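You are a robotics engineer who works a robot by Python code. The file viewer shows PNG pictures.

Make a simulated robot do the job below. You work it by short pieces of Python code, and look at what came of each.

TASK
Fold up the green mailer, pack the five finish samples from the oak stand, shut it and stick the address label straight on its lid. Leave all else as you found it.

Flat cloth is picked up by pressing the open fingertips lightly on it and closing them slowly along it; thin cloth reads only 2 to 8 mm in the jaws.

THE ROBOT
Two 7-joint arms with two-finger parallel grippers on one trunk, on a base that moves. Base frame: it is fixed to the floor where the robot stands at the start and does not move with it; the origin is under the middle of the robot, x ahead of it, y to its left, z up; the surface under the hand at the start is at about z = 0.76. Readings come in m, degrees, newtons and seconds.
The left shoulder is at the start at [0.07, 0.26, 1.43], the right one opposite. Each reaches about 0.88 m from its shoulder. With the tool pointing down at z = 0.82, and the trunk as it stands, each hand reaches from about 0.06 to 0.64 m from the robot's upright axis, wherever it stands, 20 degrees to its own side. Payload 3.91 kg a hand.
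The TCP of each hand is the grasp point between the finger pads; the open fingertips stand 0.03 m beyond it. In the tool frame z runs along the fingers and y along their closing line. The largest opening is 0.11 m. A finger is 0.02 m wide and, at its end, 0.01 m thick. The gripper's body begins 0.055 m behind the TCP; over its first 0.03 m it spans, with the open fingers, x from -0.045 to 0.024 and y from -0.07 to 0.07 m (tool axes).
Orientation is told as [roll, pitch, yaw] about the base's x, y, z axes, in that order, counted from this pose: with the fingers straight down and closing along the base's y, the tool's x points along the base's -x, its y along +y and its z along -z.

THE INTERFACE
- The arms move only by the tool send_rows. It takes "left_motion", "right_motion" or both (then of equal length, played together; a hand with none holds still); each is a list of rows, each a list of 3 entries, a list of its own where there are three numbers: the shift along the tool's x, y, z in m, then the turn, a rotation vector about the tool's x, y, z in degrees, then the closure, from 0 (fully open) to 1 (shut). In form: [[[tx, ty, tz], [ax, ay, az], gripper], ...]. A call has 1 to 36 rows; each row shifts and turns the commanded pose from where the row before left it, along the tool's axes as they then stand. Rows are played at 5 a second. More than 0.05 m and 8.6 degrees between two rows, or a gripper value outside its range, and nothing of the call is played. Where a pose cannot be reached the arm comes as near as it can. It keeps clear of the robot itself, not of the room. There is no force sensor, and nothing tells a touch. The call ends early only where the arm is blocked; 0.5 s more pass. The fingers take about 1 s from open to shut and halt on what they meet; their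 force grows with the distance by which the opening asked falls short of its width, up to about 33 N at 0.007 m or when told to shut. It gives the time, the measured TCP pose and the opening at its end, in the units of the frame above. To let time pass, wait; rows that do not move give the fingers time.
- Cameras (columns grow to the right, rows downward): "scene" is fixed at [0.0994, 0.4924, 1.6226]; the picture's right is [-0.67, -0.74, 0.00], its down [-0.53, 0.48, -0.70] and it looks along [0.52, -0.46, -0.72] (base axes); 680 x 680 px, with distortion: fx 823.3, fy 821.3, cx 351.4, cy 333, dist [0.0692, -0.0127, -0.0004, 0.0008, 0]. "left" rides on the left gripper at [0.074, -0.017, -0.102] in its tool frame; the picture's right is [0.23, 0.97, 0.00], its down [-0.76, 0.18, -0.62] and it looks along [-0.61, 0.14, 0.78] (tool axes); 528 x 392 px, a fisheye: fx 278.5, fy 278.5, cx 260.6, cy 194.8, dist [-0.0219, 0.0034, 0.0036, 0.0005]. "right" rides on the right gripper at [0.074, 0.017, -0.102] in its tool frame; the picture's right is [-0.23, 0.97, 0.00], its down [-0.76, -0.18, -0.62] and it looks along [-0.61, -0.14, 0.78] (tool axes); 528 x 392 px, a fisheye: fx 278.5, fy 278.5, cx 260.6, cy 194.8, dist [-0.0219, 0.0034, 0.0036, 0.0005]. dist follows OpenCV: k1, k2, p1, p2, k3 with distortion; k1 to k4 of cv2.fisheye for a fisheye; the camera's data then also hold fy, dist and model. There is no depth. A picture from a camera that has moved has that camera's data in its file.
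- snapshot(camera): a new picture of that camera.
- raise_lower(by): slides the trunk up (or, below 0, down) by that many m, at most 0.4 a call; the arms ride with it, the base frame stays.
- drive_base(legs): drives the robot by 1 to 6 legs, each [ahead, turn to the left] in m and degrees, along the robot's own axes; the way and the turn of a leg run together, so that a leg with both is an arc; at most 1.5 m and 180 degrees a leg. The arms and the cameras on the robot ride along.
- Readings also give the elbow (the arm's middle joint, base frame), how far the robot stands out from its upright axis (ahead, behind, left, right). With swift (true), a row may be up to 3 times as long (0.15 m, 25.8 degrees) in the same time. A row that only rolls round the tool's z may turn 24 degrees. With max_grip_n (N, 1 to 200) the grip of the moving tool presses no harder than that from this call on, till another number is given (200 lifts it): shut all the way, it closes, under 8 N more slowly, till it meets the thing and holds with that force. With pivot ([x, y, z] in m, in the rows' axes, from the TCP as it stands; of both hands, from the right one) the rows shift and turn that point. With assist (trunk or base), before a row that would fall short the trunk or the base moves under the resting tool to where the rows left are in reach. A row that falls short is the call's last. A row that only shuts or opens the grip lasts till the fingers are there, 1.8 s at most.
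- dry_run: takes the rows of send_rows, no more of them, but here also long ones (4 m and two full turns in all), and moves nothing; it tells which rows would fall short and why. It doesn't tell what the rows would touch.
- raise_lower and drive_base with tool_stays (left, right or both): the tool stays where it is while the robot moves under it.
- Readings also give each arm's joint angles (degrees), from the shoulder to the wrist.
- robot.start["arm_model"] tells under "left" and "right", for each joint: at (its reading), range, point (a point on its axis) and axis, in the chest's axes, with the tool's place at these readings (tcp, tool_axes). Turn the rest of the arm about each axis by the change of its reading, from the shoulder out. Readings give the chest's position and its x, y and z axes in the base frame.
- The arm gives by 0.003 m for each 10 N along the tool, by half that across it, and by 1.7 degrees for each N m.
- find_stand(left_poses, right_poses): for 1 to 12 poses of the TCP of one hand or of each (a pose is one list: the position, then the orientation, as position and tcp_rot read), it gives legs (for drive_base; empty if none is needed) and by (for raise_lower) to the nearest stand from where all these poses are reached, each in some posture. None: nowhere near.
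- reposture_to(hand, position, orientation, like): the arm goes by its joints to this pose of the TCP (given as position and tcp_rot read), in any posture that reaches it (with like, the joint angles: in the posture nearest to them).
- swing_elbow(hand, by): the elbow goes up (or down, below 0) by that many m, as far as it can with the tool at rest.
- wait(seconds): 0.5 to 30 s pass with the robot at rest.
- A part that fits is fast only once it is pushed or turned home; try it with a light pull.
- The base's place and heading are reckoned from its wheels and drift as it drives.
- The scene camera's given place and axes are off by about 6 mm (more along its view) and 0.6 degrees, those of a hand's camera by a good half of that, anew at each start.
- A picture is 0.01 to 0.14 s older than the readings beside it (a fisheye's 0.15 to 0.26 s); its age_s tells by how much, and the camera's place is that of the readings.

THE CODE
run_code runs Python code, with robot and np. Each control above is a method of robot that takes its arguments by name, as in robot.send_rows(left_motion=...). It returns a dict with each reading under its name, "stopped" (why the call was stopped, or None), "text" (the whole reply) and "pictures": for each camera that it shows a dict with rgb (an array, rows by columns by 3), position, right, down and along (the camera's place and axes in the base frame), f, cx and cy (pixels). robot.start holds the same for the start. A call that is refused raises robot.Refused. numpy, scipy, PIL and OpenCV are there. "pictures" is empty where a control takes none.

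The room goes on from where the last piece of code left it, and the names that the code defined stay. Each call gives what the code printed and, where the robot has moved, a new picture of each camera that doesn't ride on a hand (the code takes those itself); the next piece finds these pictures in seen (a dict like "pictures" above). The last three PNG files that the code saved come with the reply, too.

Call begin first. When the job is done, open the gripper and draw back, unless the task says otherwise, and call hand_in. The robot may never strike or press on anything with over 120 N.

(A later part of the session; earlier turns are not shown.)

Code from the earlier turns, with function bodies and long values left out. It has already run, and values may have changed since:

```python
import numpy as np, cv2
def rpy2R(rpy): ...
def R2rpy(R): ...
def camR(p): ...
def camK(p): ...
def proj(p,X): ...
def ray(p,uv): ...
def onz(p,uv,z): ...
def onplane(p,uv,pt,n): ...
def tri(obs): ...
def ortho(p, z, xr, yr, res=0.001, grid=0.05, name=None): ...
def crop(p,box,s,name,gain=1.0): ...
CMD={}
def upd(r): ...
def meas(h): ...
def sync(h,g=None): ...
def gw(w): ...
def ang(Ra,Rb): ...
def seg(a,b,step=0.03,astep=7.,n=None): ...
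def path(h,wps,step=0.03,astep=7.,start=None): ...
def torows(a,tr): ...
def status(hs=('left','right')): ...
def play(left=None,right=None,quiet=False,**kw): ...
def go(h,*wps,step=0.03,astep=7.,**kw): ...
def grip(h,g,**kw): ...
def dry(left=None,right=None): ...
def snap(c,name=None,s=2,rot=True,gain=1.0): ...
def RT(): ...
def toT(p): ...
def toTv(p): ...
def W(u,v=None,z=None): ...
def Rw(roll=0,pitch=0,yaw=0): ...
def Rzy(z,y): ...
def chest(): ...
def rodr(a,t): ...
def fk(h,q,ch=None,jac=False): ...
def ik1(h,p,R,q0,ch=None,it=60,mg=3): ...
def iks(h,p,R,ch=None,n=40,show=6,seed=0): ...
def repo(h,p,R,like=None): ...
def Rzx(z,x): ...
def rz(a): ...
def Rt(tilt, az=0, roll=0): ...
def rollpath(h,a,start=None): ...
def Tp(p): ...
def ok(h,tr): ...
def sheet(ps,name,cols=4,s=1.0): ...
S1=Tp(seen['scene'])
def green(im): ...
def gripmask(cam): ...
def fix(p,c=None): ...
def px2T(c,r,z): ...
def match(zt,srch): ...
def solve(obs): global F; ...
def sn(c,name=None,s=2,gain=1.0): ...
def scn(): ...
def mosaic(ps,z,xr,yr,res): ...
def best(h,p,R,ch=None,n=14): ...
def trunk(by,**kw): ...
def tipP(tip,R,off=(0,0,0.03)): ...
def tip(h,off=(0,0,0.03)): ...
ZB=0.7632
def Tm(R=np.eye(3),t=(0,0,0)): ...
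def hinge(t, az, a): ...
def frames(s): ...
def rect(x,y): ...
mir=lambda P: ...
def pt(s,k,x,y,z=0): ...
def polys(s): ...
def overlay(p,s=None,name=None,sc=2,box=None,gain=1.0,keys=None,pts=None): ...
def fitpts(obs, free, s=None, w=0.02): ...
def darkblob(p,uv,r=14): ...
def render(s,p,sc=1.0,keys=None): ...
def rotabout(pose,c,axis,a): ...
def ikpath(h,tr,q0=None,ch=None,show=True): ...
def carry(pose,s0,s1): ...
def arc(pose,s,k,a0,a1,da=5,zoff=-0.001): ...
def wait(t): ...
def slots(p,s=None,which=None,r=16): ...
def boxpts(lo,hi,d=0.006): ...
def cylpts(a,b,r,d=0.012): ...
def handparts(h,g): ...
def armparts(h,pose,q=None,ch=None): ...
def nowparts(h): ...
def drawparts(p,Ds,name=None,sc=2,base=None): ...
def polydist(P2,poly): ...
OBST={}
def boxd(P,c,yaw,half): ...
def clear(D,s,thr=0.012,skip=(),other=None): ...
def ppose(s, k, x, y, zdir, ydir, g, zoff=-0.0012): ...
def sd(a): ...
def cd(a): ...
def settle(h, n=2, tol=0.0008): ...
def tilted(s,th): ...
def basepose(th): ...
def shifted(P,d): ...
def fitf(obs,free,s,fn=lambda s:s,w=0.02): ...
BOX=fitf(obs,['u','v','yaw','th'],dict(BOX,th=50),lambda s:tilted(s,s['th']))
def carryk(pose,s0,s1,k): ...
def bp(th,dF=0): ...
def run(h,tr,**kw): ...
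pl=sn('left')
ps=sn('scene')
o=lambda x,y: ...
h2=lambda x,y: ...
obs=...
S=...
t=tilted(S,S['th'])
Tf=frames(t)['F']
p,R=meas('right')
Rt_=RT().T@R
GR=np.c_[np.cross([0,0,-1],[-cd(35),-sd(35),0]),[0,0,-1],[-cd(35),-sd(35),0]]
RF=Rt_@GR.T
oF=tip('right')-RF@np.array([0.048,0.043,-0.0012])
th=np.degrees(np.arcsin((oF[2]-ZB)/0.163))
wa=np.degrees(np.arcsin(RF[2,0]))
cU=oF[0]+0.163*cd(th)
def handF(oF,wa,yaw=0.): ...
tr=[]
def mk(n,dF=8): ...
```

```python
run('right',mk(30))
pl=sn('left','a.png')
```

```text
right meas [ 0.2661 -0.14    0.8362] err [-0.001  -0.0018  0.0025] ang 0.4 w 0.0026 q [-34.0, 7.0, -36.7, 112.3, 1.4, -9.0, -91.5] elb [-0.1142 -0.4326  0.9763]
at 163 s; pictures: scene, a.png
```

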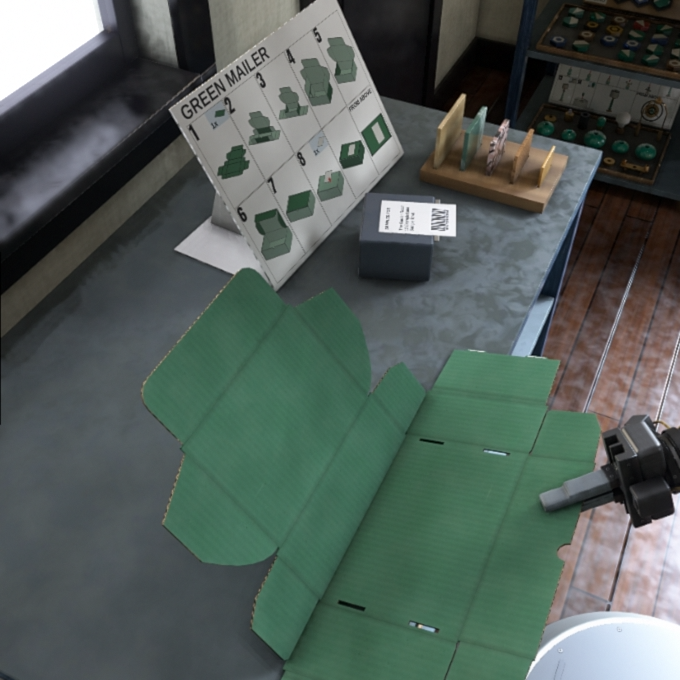

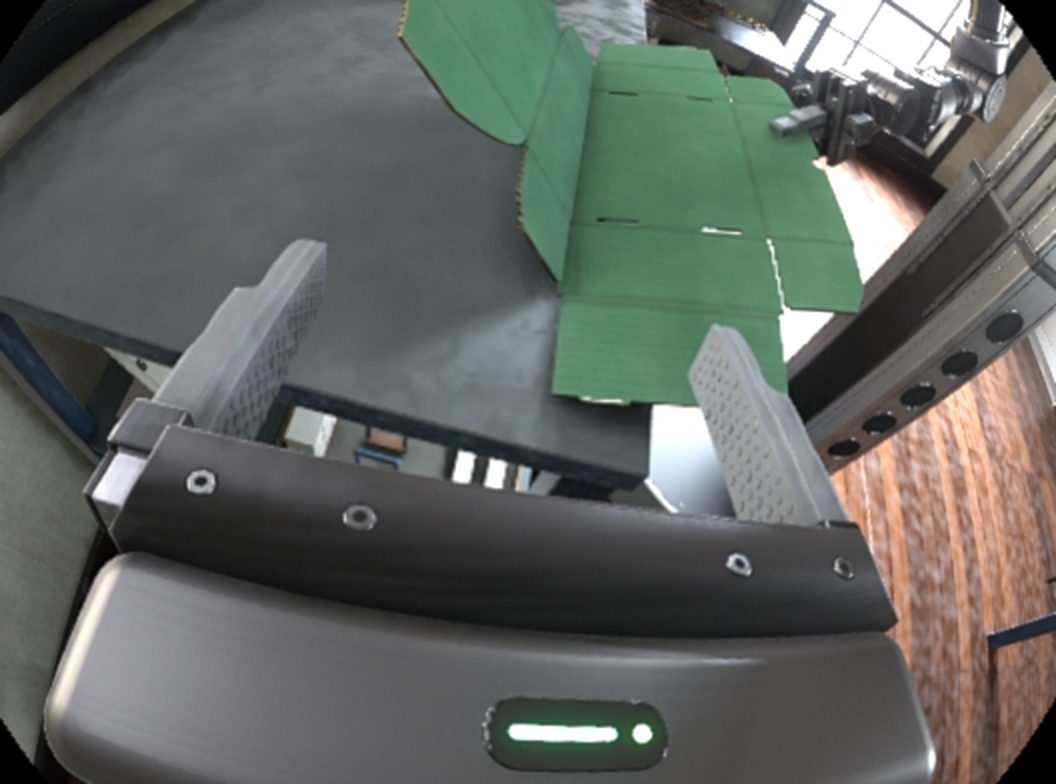

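```python
go('right',handF((0.36,-0.08,ZB+0.02),15),handF((0.395,-0.08,ZB+0.006),12),handF((0.40,-0.08,ZB+0.0005),10),step=0.008,astep=3)
BOX.update(u=0.4815,v=-0.08,yaw=0,F=10,B=75,lid=0)
pl=sn('left'); ps=sn('scene')
BOX=fitpts(slots(pl,which=['BL','FL'])+slots(ps),['u','v','yaw'])
overlay(pl,name='a.png'); overlay(ps,name='b.png',box=(30,200,600,680));
```

```text
right meas [ 0.3255 -0.1407  0.777 ] err [-0.0028 -0.0005  0.0019] ang 0.4 w 0.0026 q [-22.3, 5.5, -35.6, 90.2, 0.2, 13.3, -92.8] elb [-0.0449 -0.4267  0.9442]
{'u': 0.4662, 'v': -0.0752, 'yaw': 0.1055} res [ 1.4 -0.   0.6 -1.5 -0.5  0.8 -0.4  0.3 -0.2 -0.2 -0.2 -0.6]
at 166 s; pictures: scene, a.png, b.png
```

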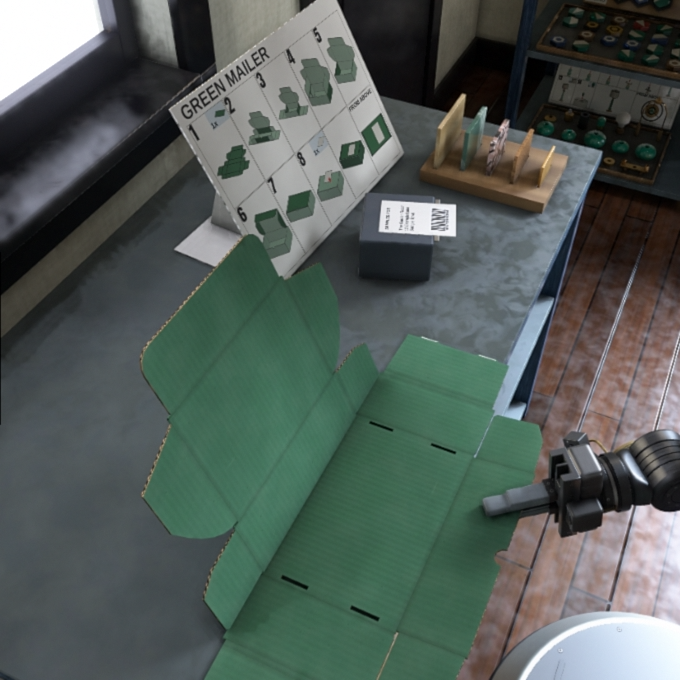

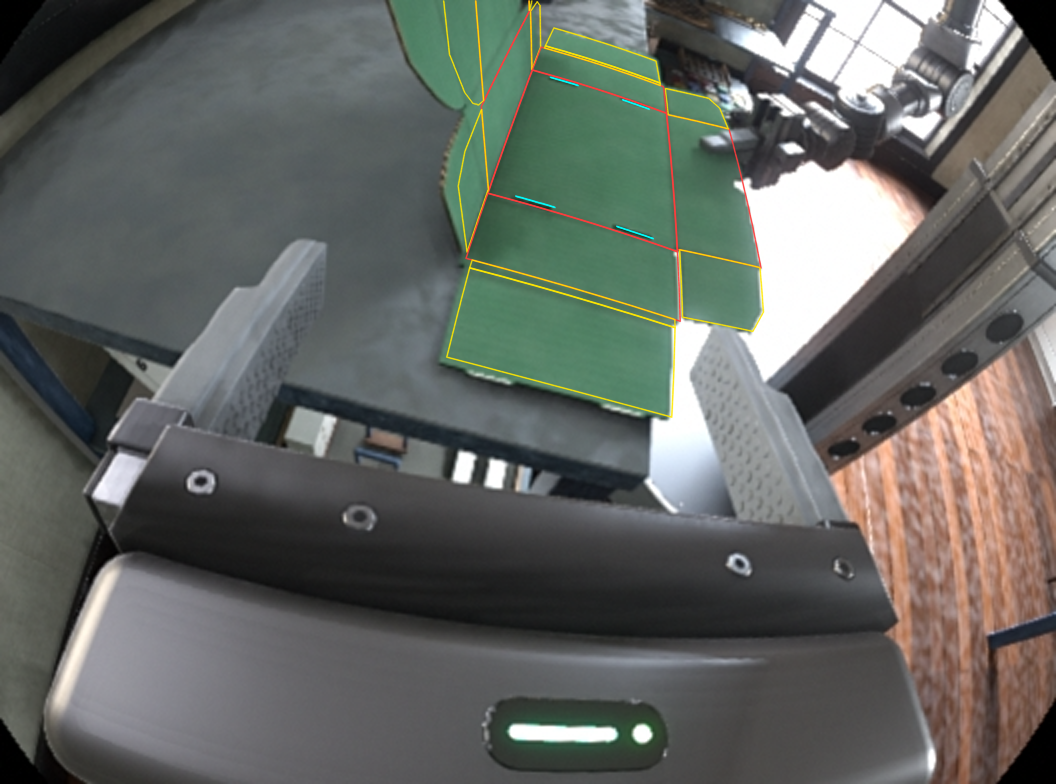

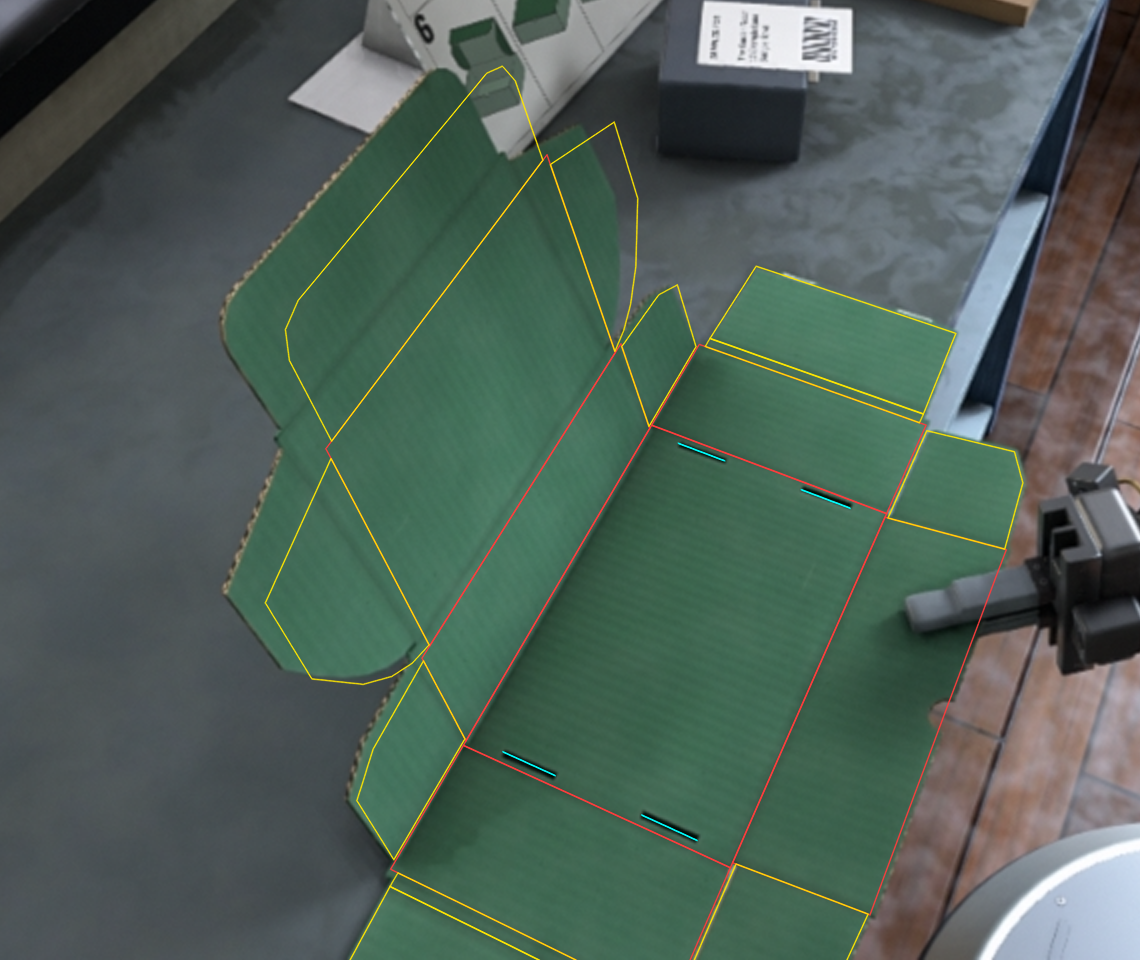

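```python
obs=[(ps,'lid',0.158,0.114,o(276,438)),(ps,'DL',0.07,-0.128,o(226,594)),(ps,'DR',0.07,0.128,o(582,130)),(ps,'lid',0,0.114,o(415,645)),(pl,'lid',0,0.114,h2(464,106))]
BOX=fitpts(obs,['B','lid'])
def inpanel(h,k,s=None):
    T=frames(s or BOX)[k]; p,R=meas(h); print('tip',(tip(h)-T[:3,3])@T[:3,:3],'y',toT(R[:,1])@T[:3,:3],'z',toT(R[:,2])@T[:3,:3])
inpanel('right','F')
def check(h,tr,states,skip=(),thr=0.012,other=None,every=1):
    qs=ikpath(h,tr,show=False)
    for i,(P,(q,o_)) in enumerate(zip(tr,qs)):
        if i%every and i!=len(tr)-1: continue
        s=states[i] if isinstance(states,list) else states
        c=clear(armparts(h,P,q),s,thr,skip=skip,other=other)
        if c or not o_: print(i,'' if o_ else 'NOIK',c)
    return qs
angs=np.arange(14,137,4.); sts=[dict(BOX,F=a) for a in angs]
P0=list(CMD['right']); tr=[carryk(P0,BOX,s,'F') for s in sts]
check('right',tr,sts,skip=[('f','F')],thr=0.02); ok('right',tr)
```

```text
{'B': 66.597, 'lid': 2.1038} res [ 2.   1.2 -0.9 -0.6 -1.9 -4.9 -1.3 -1.7  1.9 -2.1]
tip [0.0362 0.048  0.0035] y [-0.0071 -0.0025 -1.    ] z [-0.8192 -0.5734  0.0073]
0  [('body', 'F', 11), ('body', 'FR', 13), ('cam', 'FR', 12)]
1  [('body', 'F', 11), ('body', 'FR', 13), ('cam', 'FR', 12)]
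2  [('body', 'F', 11), ('body', 'FR', 13), ('cam', 'FR', 12)]
3  [('body', 'F', 11), ('body', 'FR', 13), ('cam', 'FR', 12)]
4  [('body', 'F', 11), ('body', 'FR', 13), ('cam', 'FR', 12)]
5  [('body', 'F', 11), ('body', 'FR', 13), ('cam', 'FR', 12)]
6  [('body', 'F', 11), ('body', 'FR', 13), ('cam', 'FR', 12)]
7  [('body', 'F', 11), ('body', 'FR', 13), ('cam', 'FR', 12)]
8  [('body', 'F', 11), ('body', 'FR', 13), ('cam', 'FR', 12)]
9  [('body', 'F', 11), ('body', 'FR', 13), ('cam', 'FR', 12)]
10  [('body', 'F', 11), ('body', 'FR', 13), ('cam', 'FR', 12)]
11  [('body', 'F', 11), ('body', 'FR', 13), ('cam', 'FR', 12)]
12  [('body', 'F', 11), ('body', 'FR', 13), ('cam', 'FR', 12)]
13  [('body', 'F', 11), ('body', 'FR', 13), ('cam', 'FR', 12)]
14  [('body', 'F', 11), ('body', 'FR', 13), ('cam', 'FR', 12)]
15  [('body', 'F', 11), ('body', 'FR', 13), ('cam', 'FR', 12)]
16  [('body', 'F', 11), ('body', 'FR', 13), ('cam', 'FR', 12)]
17  [('body', 'F', 11), ('body', 'FR', 13), ('cam', 'FR', 12)]
18  [('body', 'F', 11), ('body', 'FR', 13), ('cam', 'FR', 12)]
19  [('body', 'F', 11), ('body', 'FR', 13), ('cam', 'FR', 12)]
20  [('body', 'F', 11), ('body', 'FR', 13), ('cam', 'FR', 12)]
21  [('body', 'F', 11), ('body', 'FR', 13), ('cam', 'FR', 12)]
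22  [('body', 'F', 11), ('body', 'FR', 13), ('cam', 'FR', 12)]
23  [('body', 'F', 11), ('body', 'FR', 13), ('cam', 'FR', 12)]
24  [('body', 'F', 11), ('body', 'FR', 13), ('cam', 'FR', 12)]
25  [('body', 'F', 11), ('body', 'FR', 13), ('cam', 'FR', 12)]
26  [('f-', 'base', 19), ('body', 'F', 11), ('body', 'FR', 13), ('cam', 'FR', 12)]
27  [('f-', 'base', 17), ('f-', 'table', 20), ('body', 'F', 11), ('body', 'FR', 13), ('cam', 'FR', 12)]
28  [('f-', 'base', 15), ('f-', 'table', 18), ('body', 'F', 11), ('body', 'FR', 13), ('cam', 'FR', 12)]
29  [('f+', 'base', 20), ('f-', 'base', 13), ('f-', 'table', 16), ('body', 'F', 11), ('body', 'FR', 13), ('cam', 'FR', 12)]
30  [('f+', 'base', 18), ('f-', 'base', 11), ('f-', 'table', 14), ('body', 'F', 11), ('body', 'FR', 13), ('cam', 'FR', 12), ('w6', 'DR', 9)]
at 166 s; pictures: scene
```

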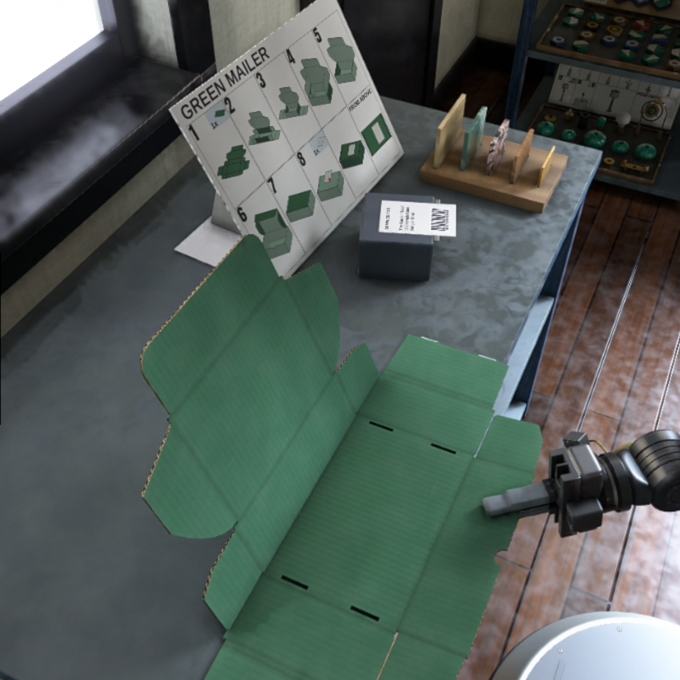

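```python
def check(h,tr,states,skip=(),thr=0.012,other=None,every=1):
    qs=ikpath(h,tr,show=False); worst={}
    for i,(P,(q,o_)) in enumerate(zip(tr,qs)):
        if not o_: worst.setdefault('NOIK',[]).append(i)
        if i%every and i!=len(tr)-1: continue
        s=states[i] if isinstance(states,list) else states
        for a,b,d in clear(armparts(h,P,q if o_ else None),s,thr,skip=skip,other=other):
            if (a,b) not in worst or d<worst[a,b][0]: worst[a,b]=(d,i)
    print('check',h,len(tr),worst); return qs
go('right',shifted(CMD['right'],(0,0,-0.003)))
P0=list(CMD['right']); B0=dict(BOX)
def fp(a): return carryk(P0,B0,dict(B0,F=a),'F')
run('right',[fp(a) for a in np.arange(14,135,4.)])
BOX['F']=134
pl=sn('left'); overlay(pl,name='a.png'); ps=sn('scene'); overlay(ps,name='b.png',box=(30,200,600,680));
```

```text
right meas [ 0.325  -0.1408  0.774 ] err [-0.0033 -0.0006  0.0019] ang 0.7 w 0.0026 q [-22.0, 5.4, -35.6, 89.3, 0.2, 14.1, -92.8] elb [-0.044  -0.4256  0.9464]
right meas [ 0.4202 -0.1397  0.8081] err [-0.0035  0.0003  0.0031] ang 0.6 w 0.0026 q [52.8, 0.2, -73.2, 36.5, -83.6, 17.6, 39.6] elb [ 0.382  -0.381   1.0832]
at 174 s; pictures: scene, a.png, b.png
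```

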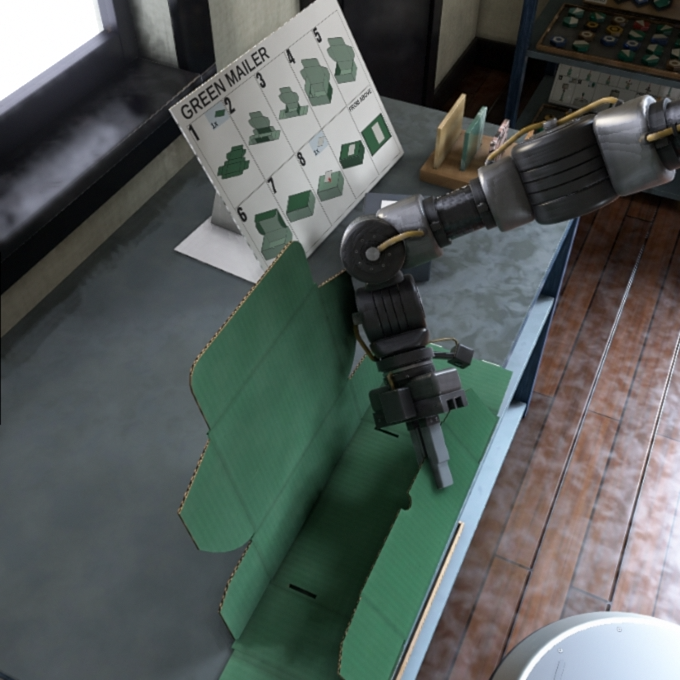

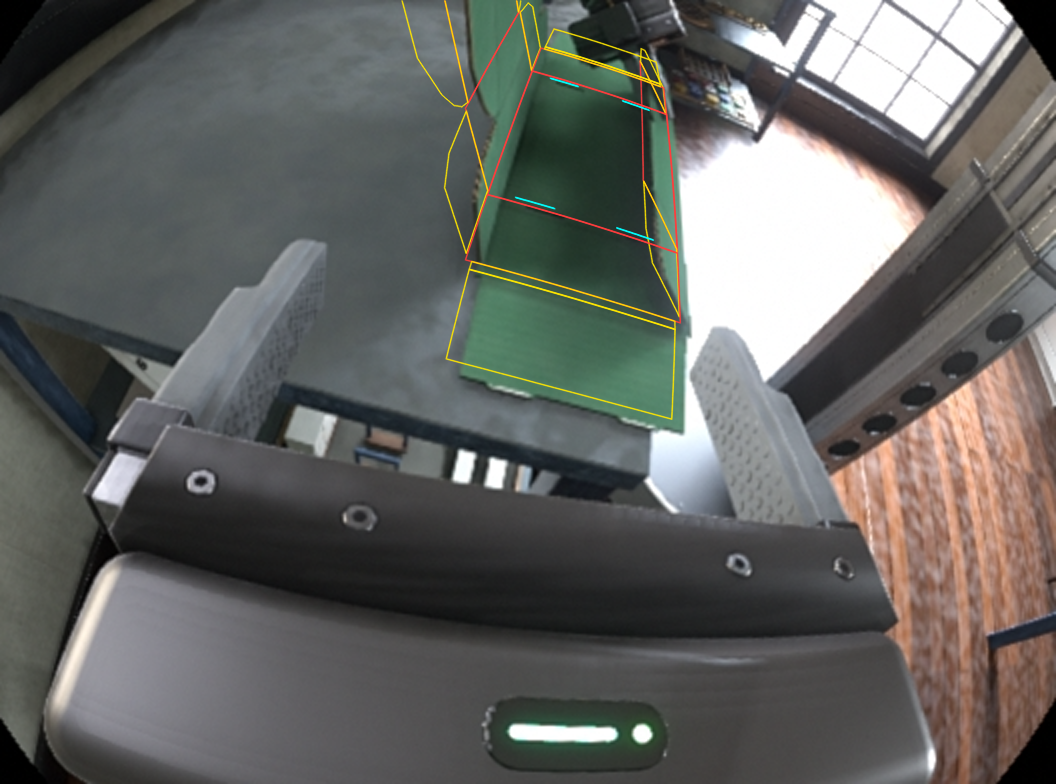

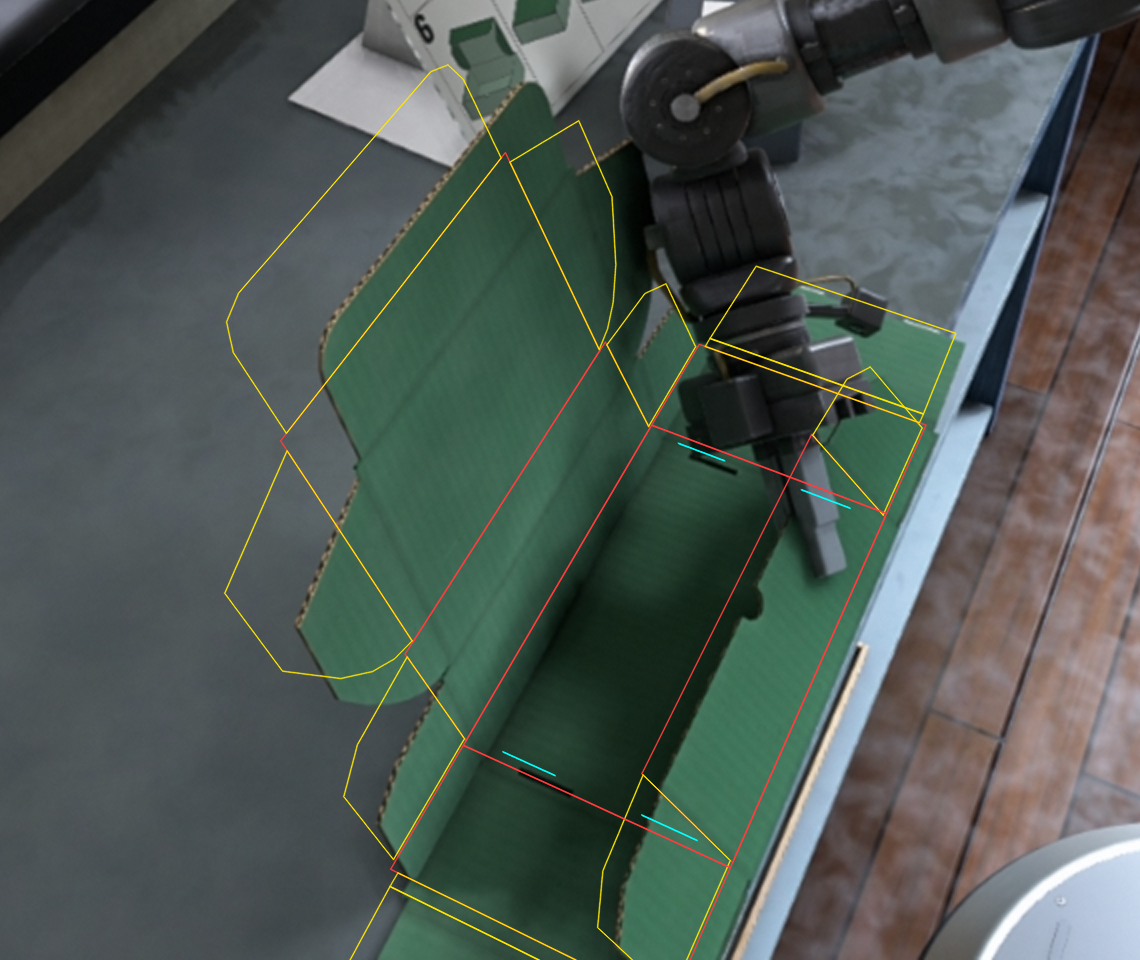

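```python
run('right',[shifted(fp(a),(0,0,0.0015)) for a in np.arange(130,93,-4.)])
grip('right',0.9,quiet=True); grip('right',0.8,quiet=True); grip('right',0.5); wait(1)
BOX['F']=90; BOX['u']=0.460
pl=sn('left'); ps=sn('scene')
BOX=fitpts(slots(pl,which=['BL','FL'])+slots(ps,which=['BL','BR']),['u','v','yaw'])
overlay(pl,name='a.png'); overlay(ps,name='b.png',box=(30,200,600,680));
```

```text
right meas [ 0.3854 -0.14    0.825 ] err [-0.0023  0.0001  0.0032] ang 0.4 w 0.0026 q [40.3, 20.5, -71.1, 99.4, -60.0, -25.5, 52.3] elb [ 0.3183 -0.5154  1.0302]
right meas [ 0.3851 -0.1402  0.824 ] err [-0.0026 -0.0001  0.0022] ang 0.6 w 0.0543 q [40.2, 20.3, -71.2, 99.2, -59.9, -25.7, 52.1] elb [ 0.3166 -0.5133  1.0279]
{'u': 0.4598, 'v': -0.0722, 'yaw': 0.3481} res [-1.7  4.8  2.6 -0.8 -0.5 -1.1 -0.3 -1.3]
at 179 s; pictures: scene, a.png, b.png
```

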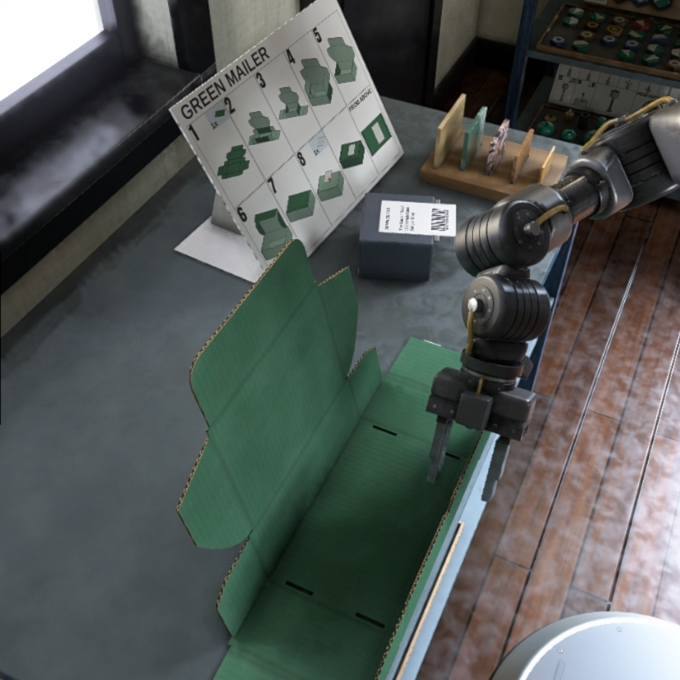

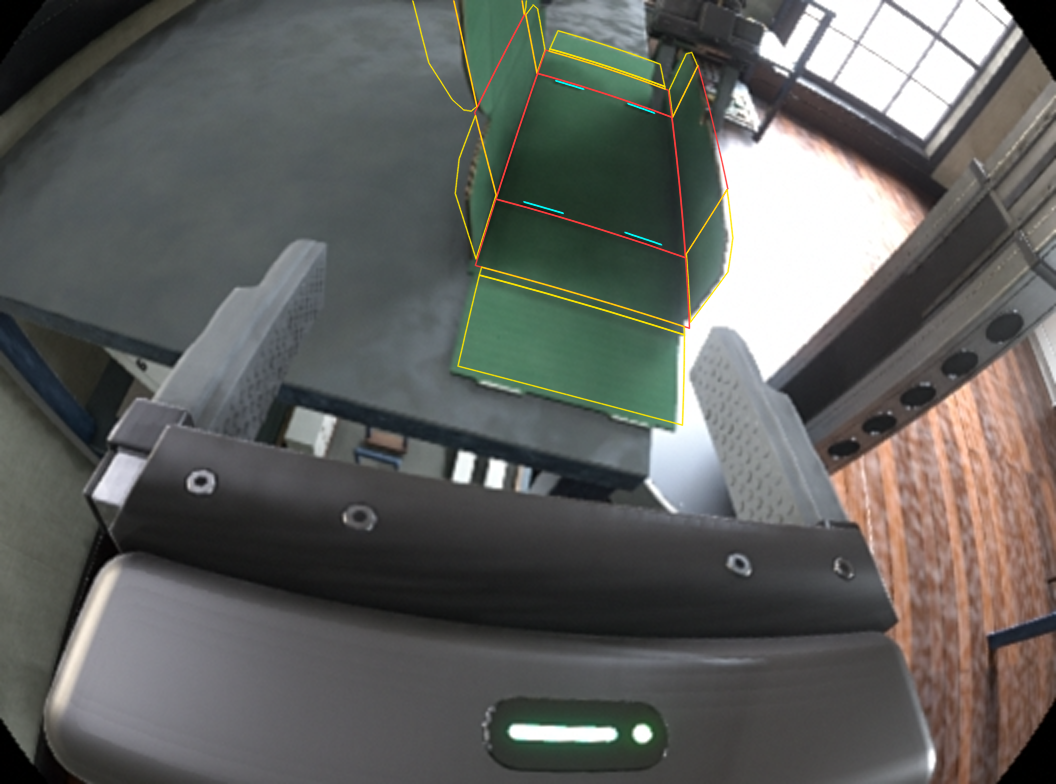

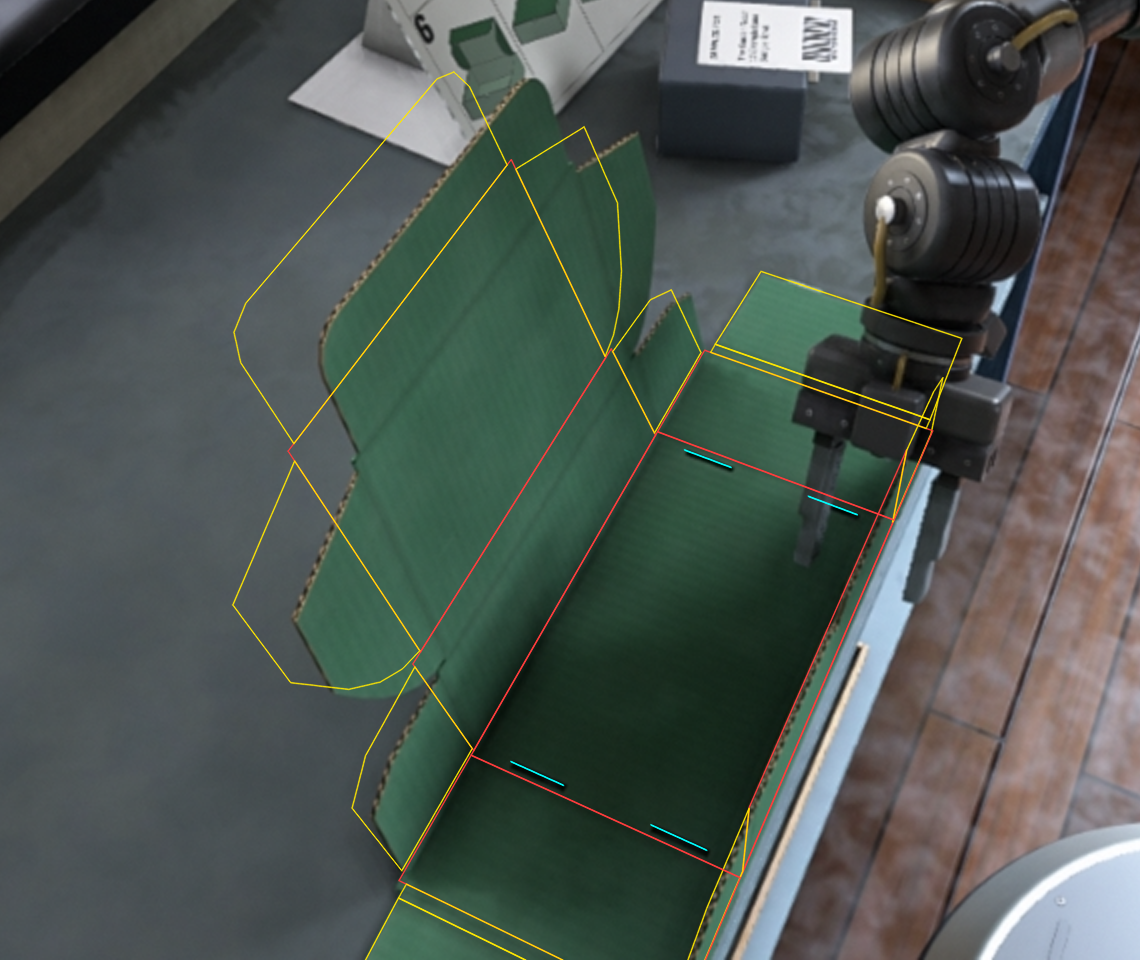

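```python
obs=[(ps,'lid',0.158,0.114,o(352,461)),(ps,'DL',0.07,-0.128,o(295,621)),(ps,'DR',0.07,0.128,o(638,134)),(ps,'FL',0.076,0.06,None)][:3]+[(pl,'lid',0,0.114,h2(488,116)),(ps,'BR',0.076,0.06,o(690,294)),(ps,'BL',0.076,-0.06,o(375,818))]
BOX=fitpts(obs,['B','lid'])
P=CMD['right']; go('right',[P[0]-P[1][:,2]*0.07,P[1],0.5],quiet=True)
Rv=Rt(55,60)
tr=path('right',[(tipP((0.38,-0.27,0.95),Rt(45,50,45)),Rt(45,50,45),0.2),(tipP((0.42,-0.30,0.96),Rv),Rv,0.0)])
check('right',tr,BOX,every=2); run('right',tr)
wait(10)
pl=sn('left'); ps=sn('scene'); pr=sn('right'); BOX['F']=94
overlay(pr,name='a.png',gain=1.5); overlay(ps,name='b.png',box=(30,200,600,680));
```

```text
{'B': 78.2768, 'lid': -0.2582} res [ 1.6  1.4 -1.1 -0.5 -1.  -2.1  5.1 -4.6 -1.5 -1.5 -2.3 -2.2]
check right 24 {'NOIK': [13, 14, 15, 16, 17]}
right meas [ 0.4045 -0.3224  0.9778] err [-0.0032 -0.0011  0.0006] ang 0.3 w 0.1078 q [57.5, 63.6, -96.6, 133.9, -10.1, -22.9, -117.6] elb [ 0.234  -0.7326  1.1904]
at 196 s; pictures: scene, a.png, b.png
```

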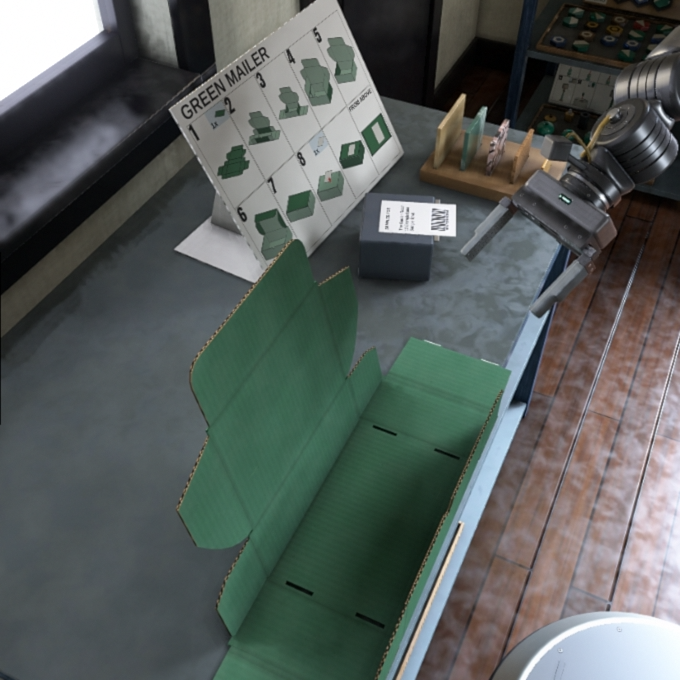

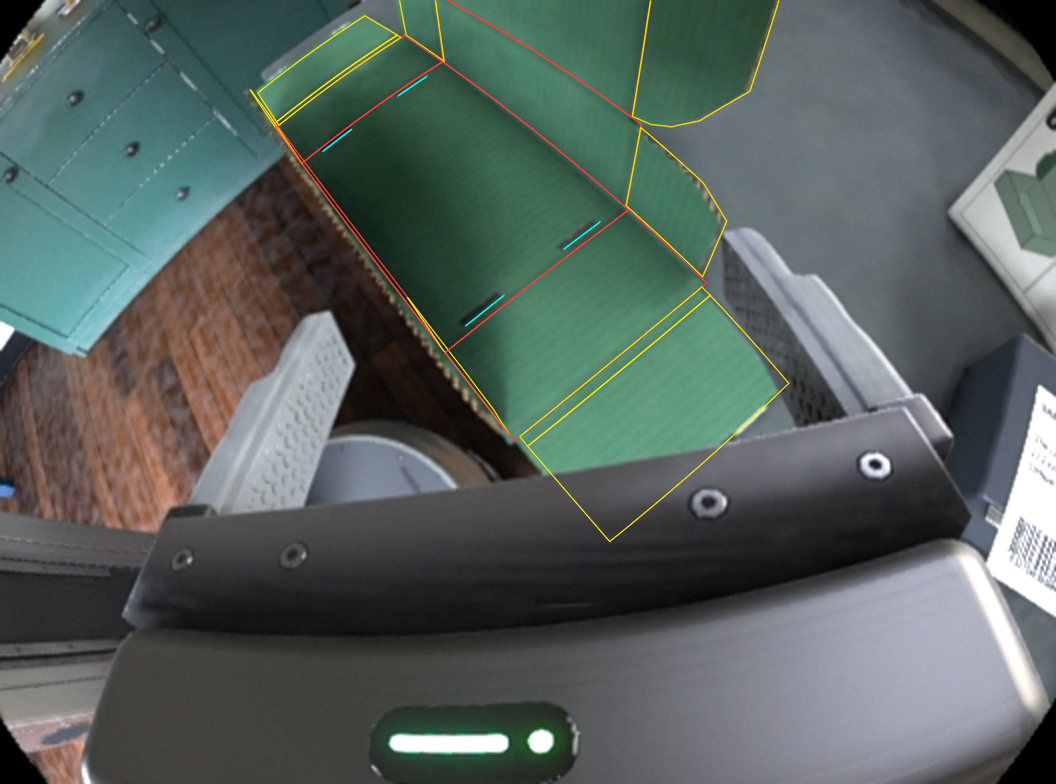

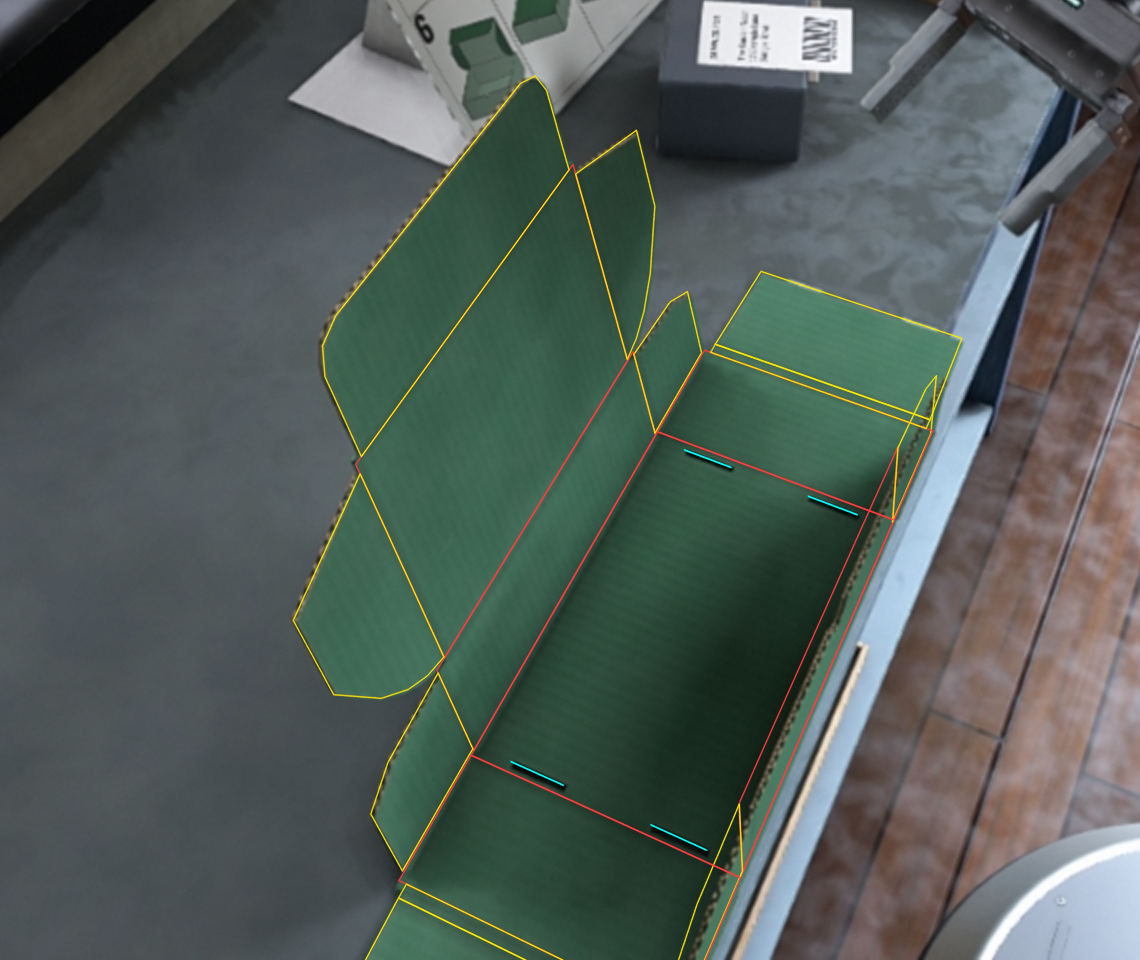

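```python
obs=slots(pr,which=['BR','FR','BL'])+slots(ps)
print(fitpts(slots(pr,which=['BR','FR']),['u','v','yaw'])['u']); fitpts(slots(ps),['u','v','yaw'])
BOX=fitpts(obs,['u','v','yaw']); BOX['F']=91
# triangulated sizes of the dispenser, card and stand as obstacles
print(onz(S1f:=fix(S1),[[358,276],[429,280]],0.7605), onz(S1f,[[276,291],[404,153]],0.7605), onz(S1f,[[420,178],[541,212]],0.7605))
for a in (35,40):
  for yd in (1,-1):
    P=ppose(BOX,'BL',0.056,-0.045,(-cd(a),sd(a),0),(0,0,yd),0.7); print(a,yd,'cam dir',toT(P[1][:,0]), best('left',P[0],P[1]))
```

```text
{'u': 0.4575, 'v': -0.0698, 'yaw': -1.5002} res [ 6.9 -5.4 -6.8  6.6]
0.4574889551561288
{'u': 0.4575, 'v': -0.0709, 'yaw': 0.0507} res [-1.2 -0.5 -0.   0.3  1.2  0.3  0.1 -0.1]
{'u': 0.4575, 'v': -0.0705, 'yaw': -0.6397} res [ 8.5 -5.5 -5.8  5.9 -3.   3.7 -0.3  0.5 -1.5  0.4  2.3  0.6 -0.9 -0.8]
[[ 0.6573 -0.4426  0.7605]
 [ 0.5552 -0.4811  0.7605]] [[ 0.7552 -0.3591  0.7605]
 [ 0.7201 -0.7732  0.7605]] [[ 0.6657 -0.7161  0.7605]
 [ 0.4485 -0.7141  0.7605]]
35 1 cam dir [ 0.16   -0.5754  0.8021] m38 [  63   33 -103   43  -46   59 -156]
35 -1 cam dir [-0.16    0.5754 -0.8021] m41 [  63   34 -106   46  -40   59   30]
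40 1 cam dir [ 0.1485 -0.6445  0.7501] m34 [  64   34 -101   47  -50   52 -156]
40 -1 cam dir [-0.1485  0.6445 -0.7501] m33 [  68   36 -114   54  -30   54   40]
at 196 s; pictures: none, as the robot has not moved
```

```python
BOX.update(u=0.4575,v=-0.071,yaw=0.05)
OBST['disp']=(np.array([0.585,-0.512,0.81]),20.7,np.array([0.075,0.055,0.052]))
OBST['card']=(np.array([0.85,-0.575,0.90]),-5,np.array([0.115,0.21,0.14]))
OBST['stand']=(np.array([0.557,-0.785,0.82]),0,np.array([0.11,0.07,0.06]))
def back(P,d,g=None): return [P[0]-P[1][:,2]*d,P[1],P[2] if g is None else g]
PE=ppose(BOX,'BL',0.054,-0.042,(-cd(37),sd(37),0),(0,0,1),0.65)
tr=path('left',[back(PE,0.07)])
check('left',tr,BOX); run('left',tr)
pl=sn('left'); overlay(pl,name='a.png',gain=1.2)
angs=np.arange(82,140,4.); sts=[dict(BOX,B=a) for a in angs]
tr=[carryk([PE[0],PE[1],1.0],BOX,s,'B') for s in sts]
check('left',tr,sts,skip=[('f','BL')],thr=0.02); print(clear(nowparts('right'),sts[-1],0.03))
```

```text
check left 6 {}
left meas [0.5576 0.1845 0.862 ] err [-0.0031 -0.0005 -0.001 ] ang 0.8 w 0.0388 q [73.5, 41.0, -127.1, 54.6, -12.2, 64.3, -127.7] elb [0.367  0.3409 1.1959]
check left 15 {('f+', 'L'): (16, 14), ('body', 'L2'): (9, 14), ('body', 'table'): (11, 14), ('f+', 'table'): (19, 14)}
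[]
at 197 s; pictures: scene, a.png
```

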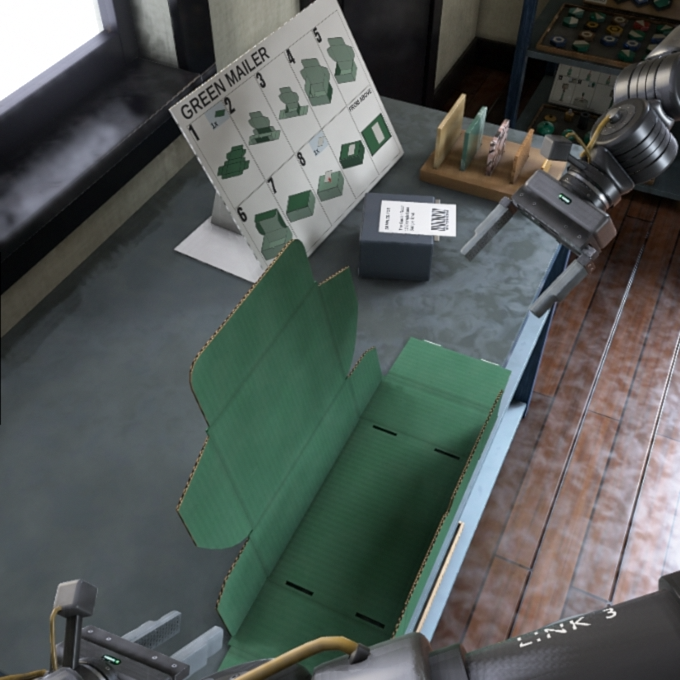

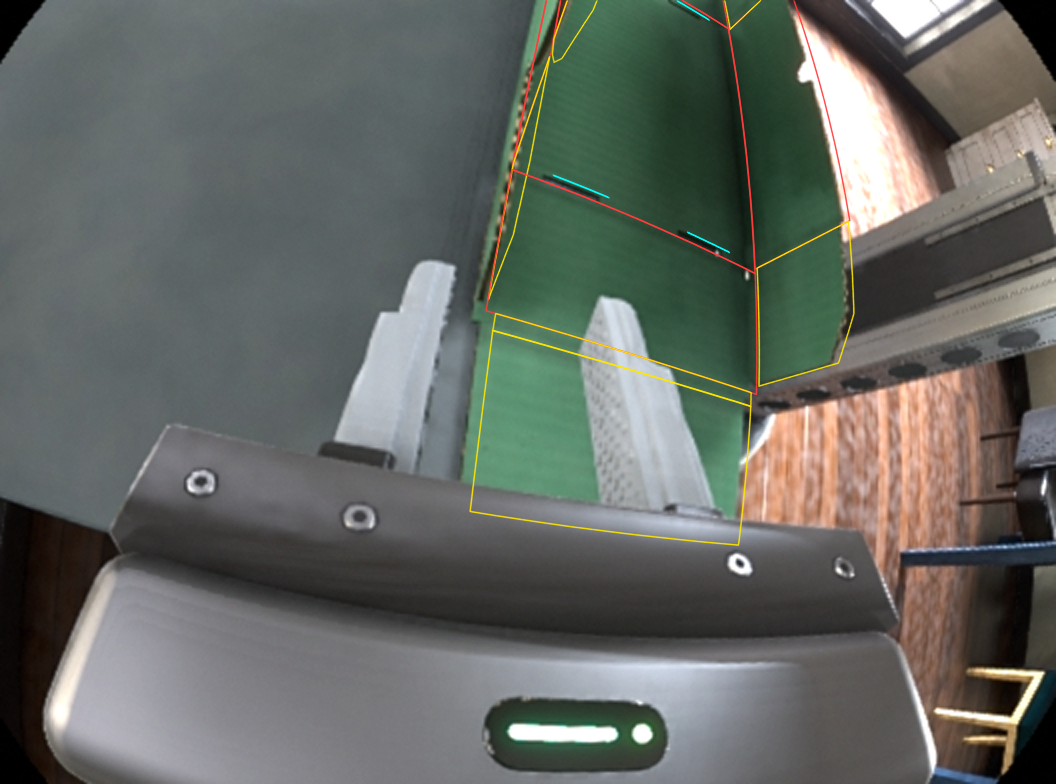

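```python
obs=[(pl,'base',0.043,0.119,h2(572,188)),(pl,'base',-0.043,0.119,h2(699,244)),(pl,'base',-0.043,-0.119,h2(686,9)),(pr,'base',0.043,-0.119,h2(577,235)),(pr,'base',-0.043,-0.119,h2(481,309))]
obs=[(p,k,a,b,darkblob(p,uv,7) if darkblob(p,uv,7) is not None and 0 else np.array(uv)) for p,k,a,b,uv in obs]
A=fitpts(obs[:3],['u','v','yaw']); B_=fitpts(obs[3:],['u','v']); C=fitpts(obs,['u','v','yaw'])
crop(pr,(180,20,320,180),6,'a.png',2.0)
```

```text
{'u': 0.4639, 'v': -0.067, 'yaw': 0.2744} res [-0.8  0.1  1.  -0.1  0.3 -0.3]
{'u': 0.4586, 'v': -0.07} res [ 0.4 -0.2 -0.4  0.2]
{'u': 0.4615, 'v': -0.0685, 'yaw': -0.552} res [-0.1 -1.3  1.4 -0.5  2.3  0.6  0.9 -1.4 -0.3 -1.5]
at 197 s; pictures: a.png
```

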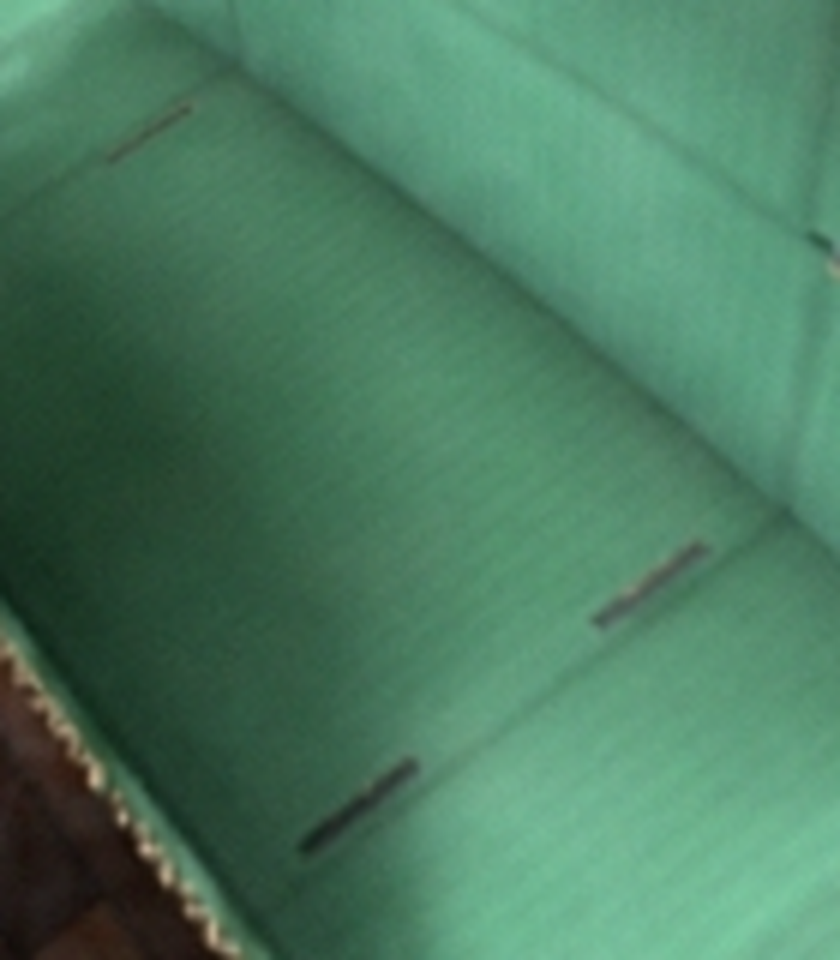

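```python
BOX=A
PE=ppose(BOX,'BL',0.054,-0.044,(-cd(39),sd(39),0),(0,0,1),0.65)
go('left',back(PE,0.04),PE,step=0.015); grip('left',1.0)
P0=list(CMD['left']); B0=dict(BOX)
def bpz(a,dz=0.0): return shifted(carryk(P0,B0,dict(B0,B=a),'B'),(0,0,dz))
run('left',[bpz(a,0.001) for a in np.arange(82,137,3.)])
BOX['B']=136
pr=sn('right'); ps=sn('scene')
overlay(pr,name='a.png',gain=1.5); overlay(ps,name='b.png',box=(130,200,680,680));
```

```text
left meas [0.5553 0.1317 0.824 ] err [-0.0031 -0.001  -0.0005] ang 0.8 w 0.0388 q [70.1, 35.8, -125.7, 55.2, -11.5, 57.1, -126.2] elb [0.3771 0.3088 1.1759]
left meas [0.5558 0.1318 0.8235] err [-0.0026 -0.0009 -0.001 ] ang 0.7 w 0.0017 q [70.0, 35.9, -125.5, 55.2, -11.4, 56.9, -126.1] elb [0.3801 0.3132 1.1735]
left meas [0.497  0.1305 0.8109] err [-0.0031 -0.002   0.0022] ang 0.8 w 0.0017 q [55.4, 52.5, -122.6, 84.1, 27.1, 18.7, -170.7] elb [0.2808 0.3946 1.144 ]
at 204 s; pictures: scene, a.png, b.png
```

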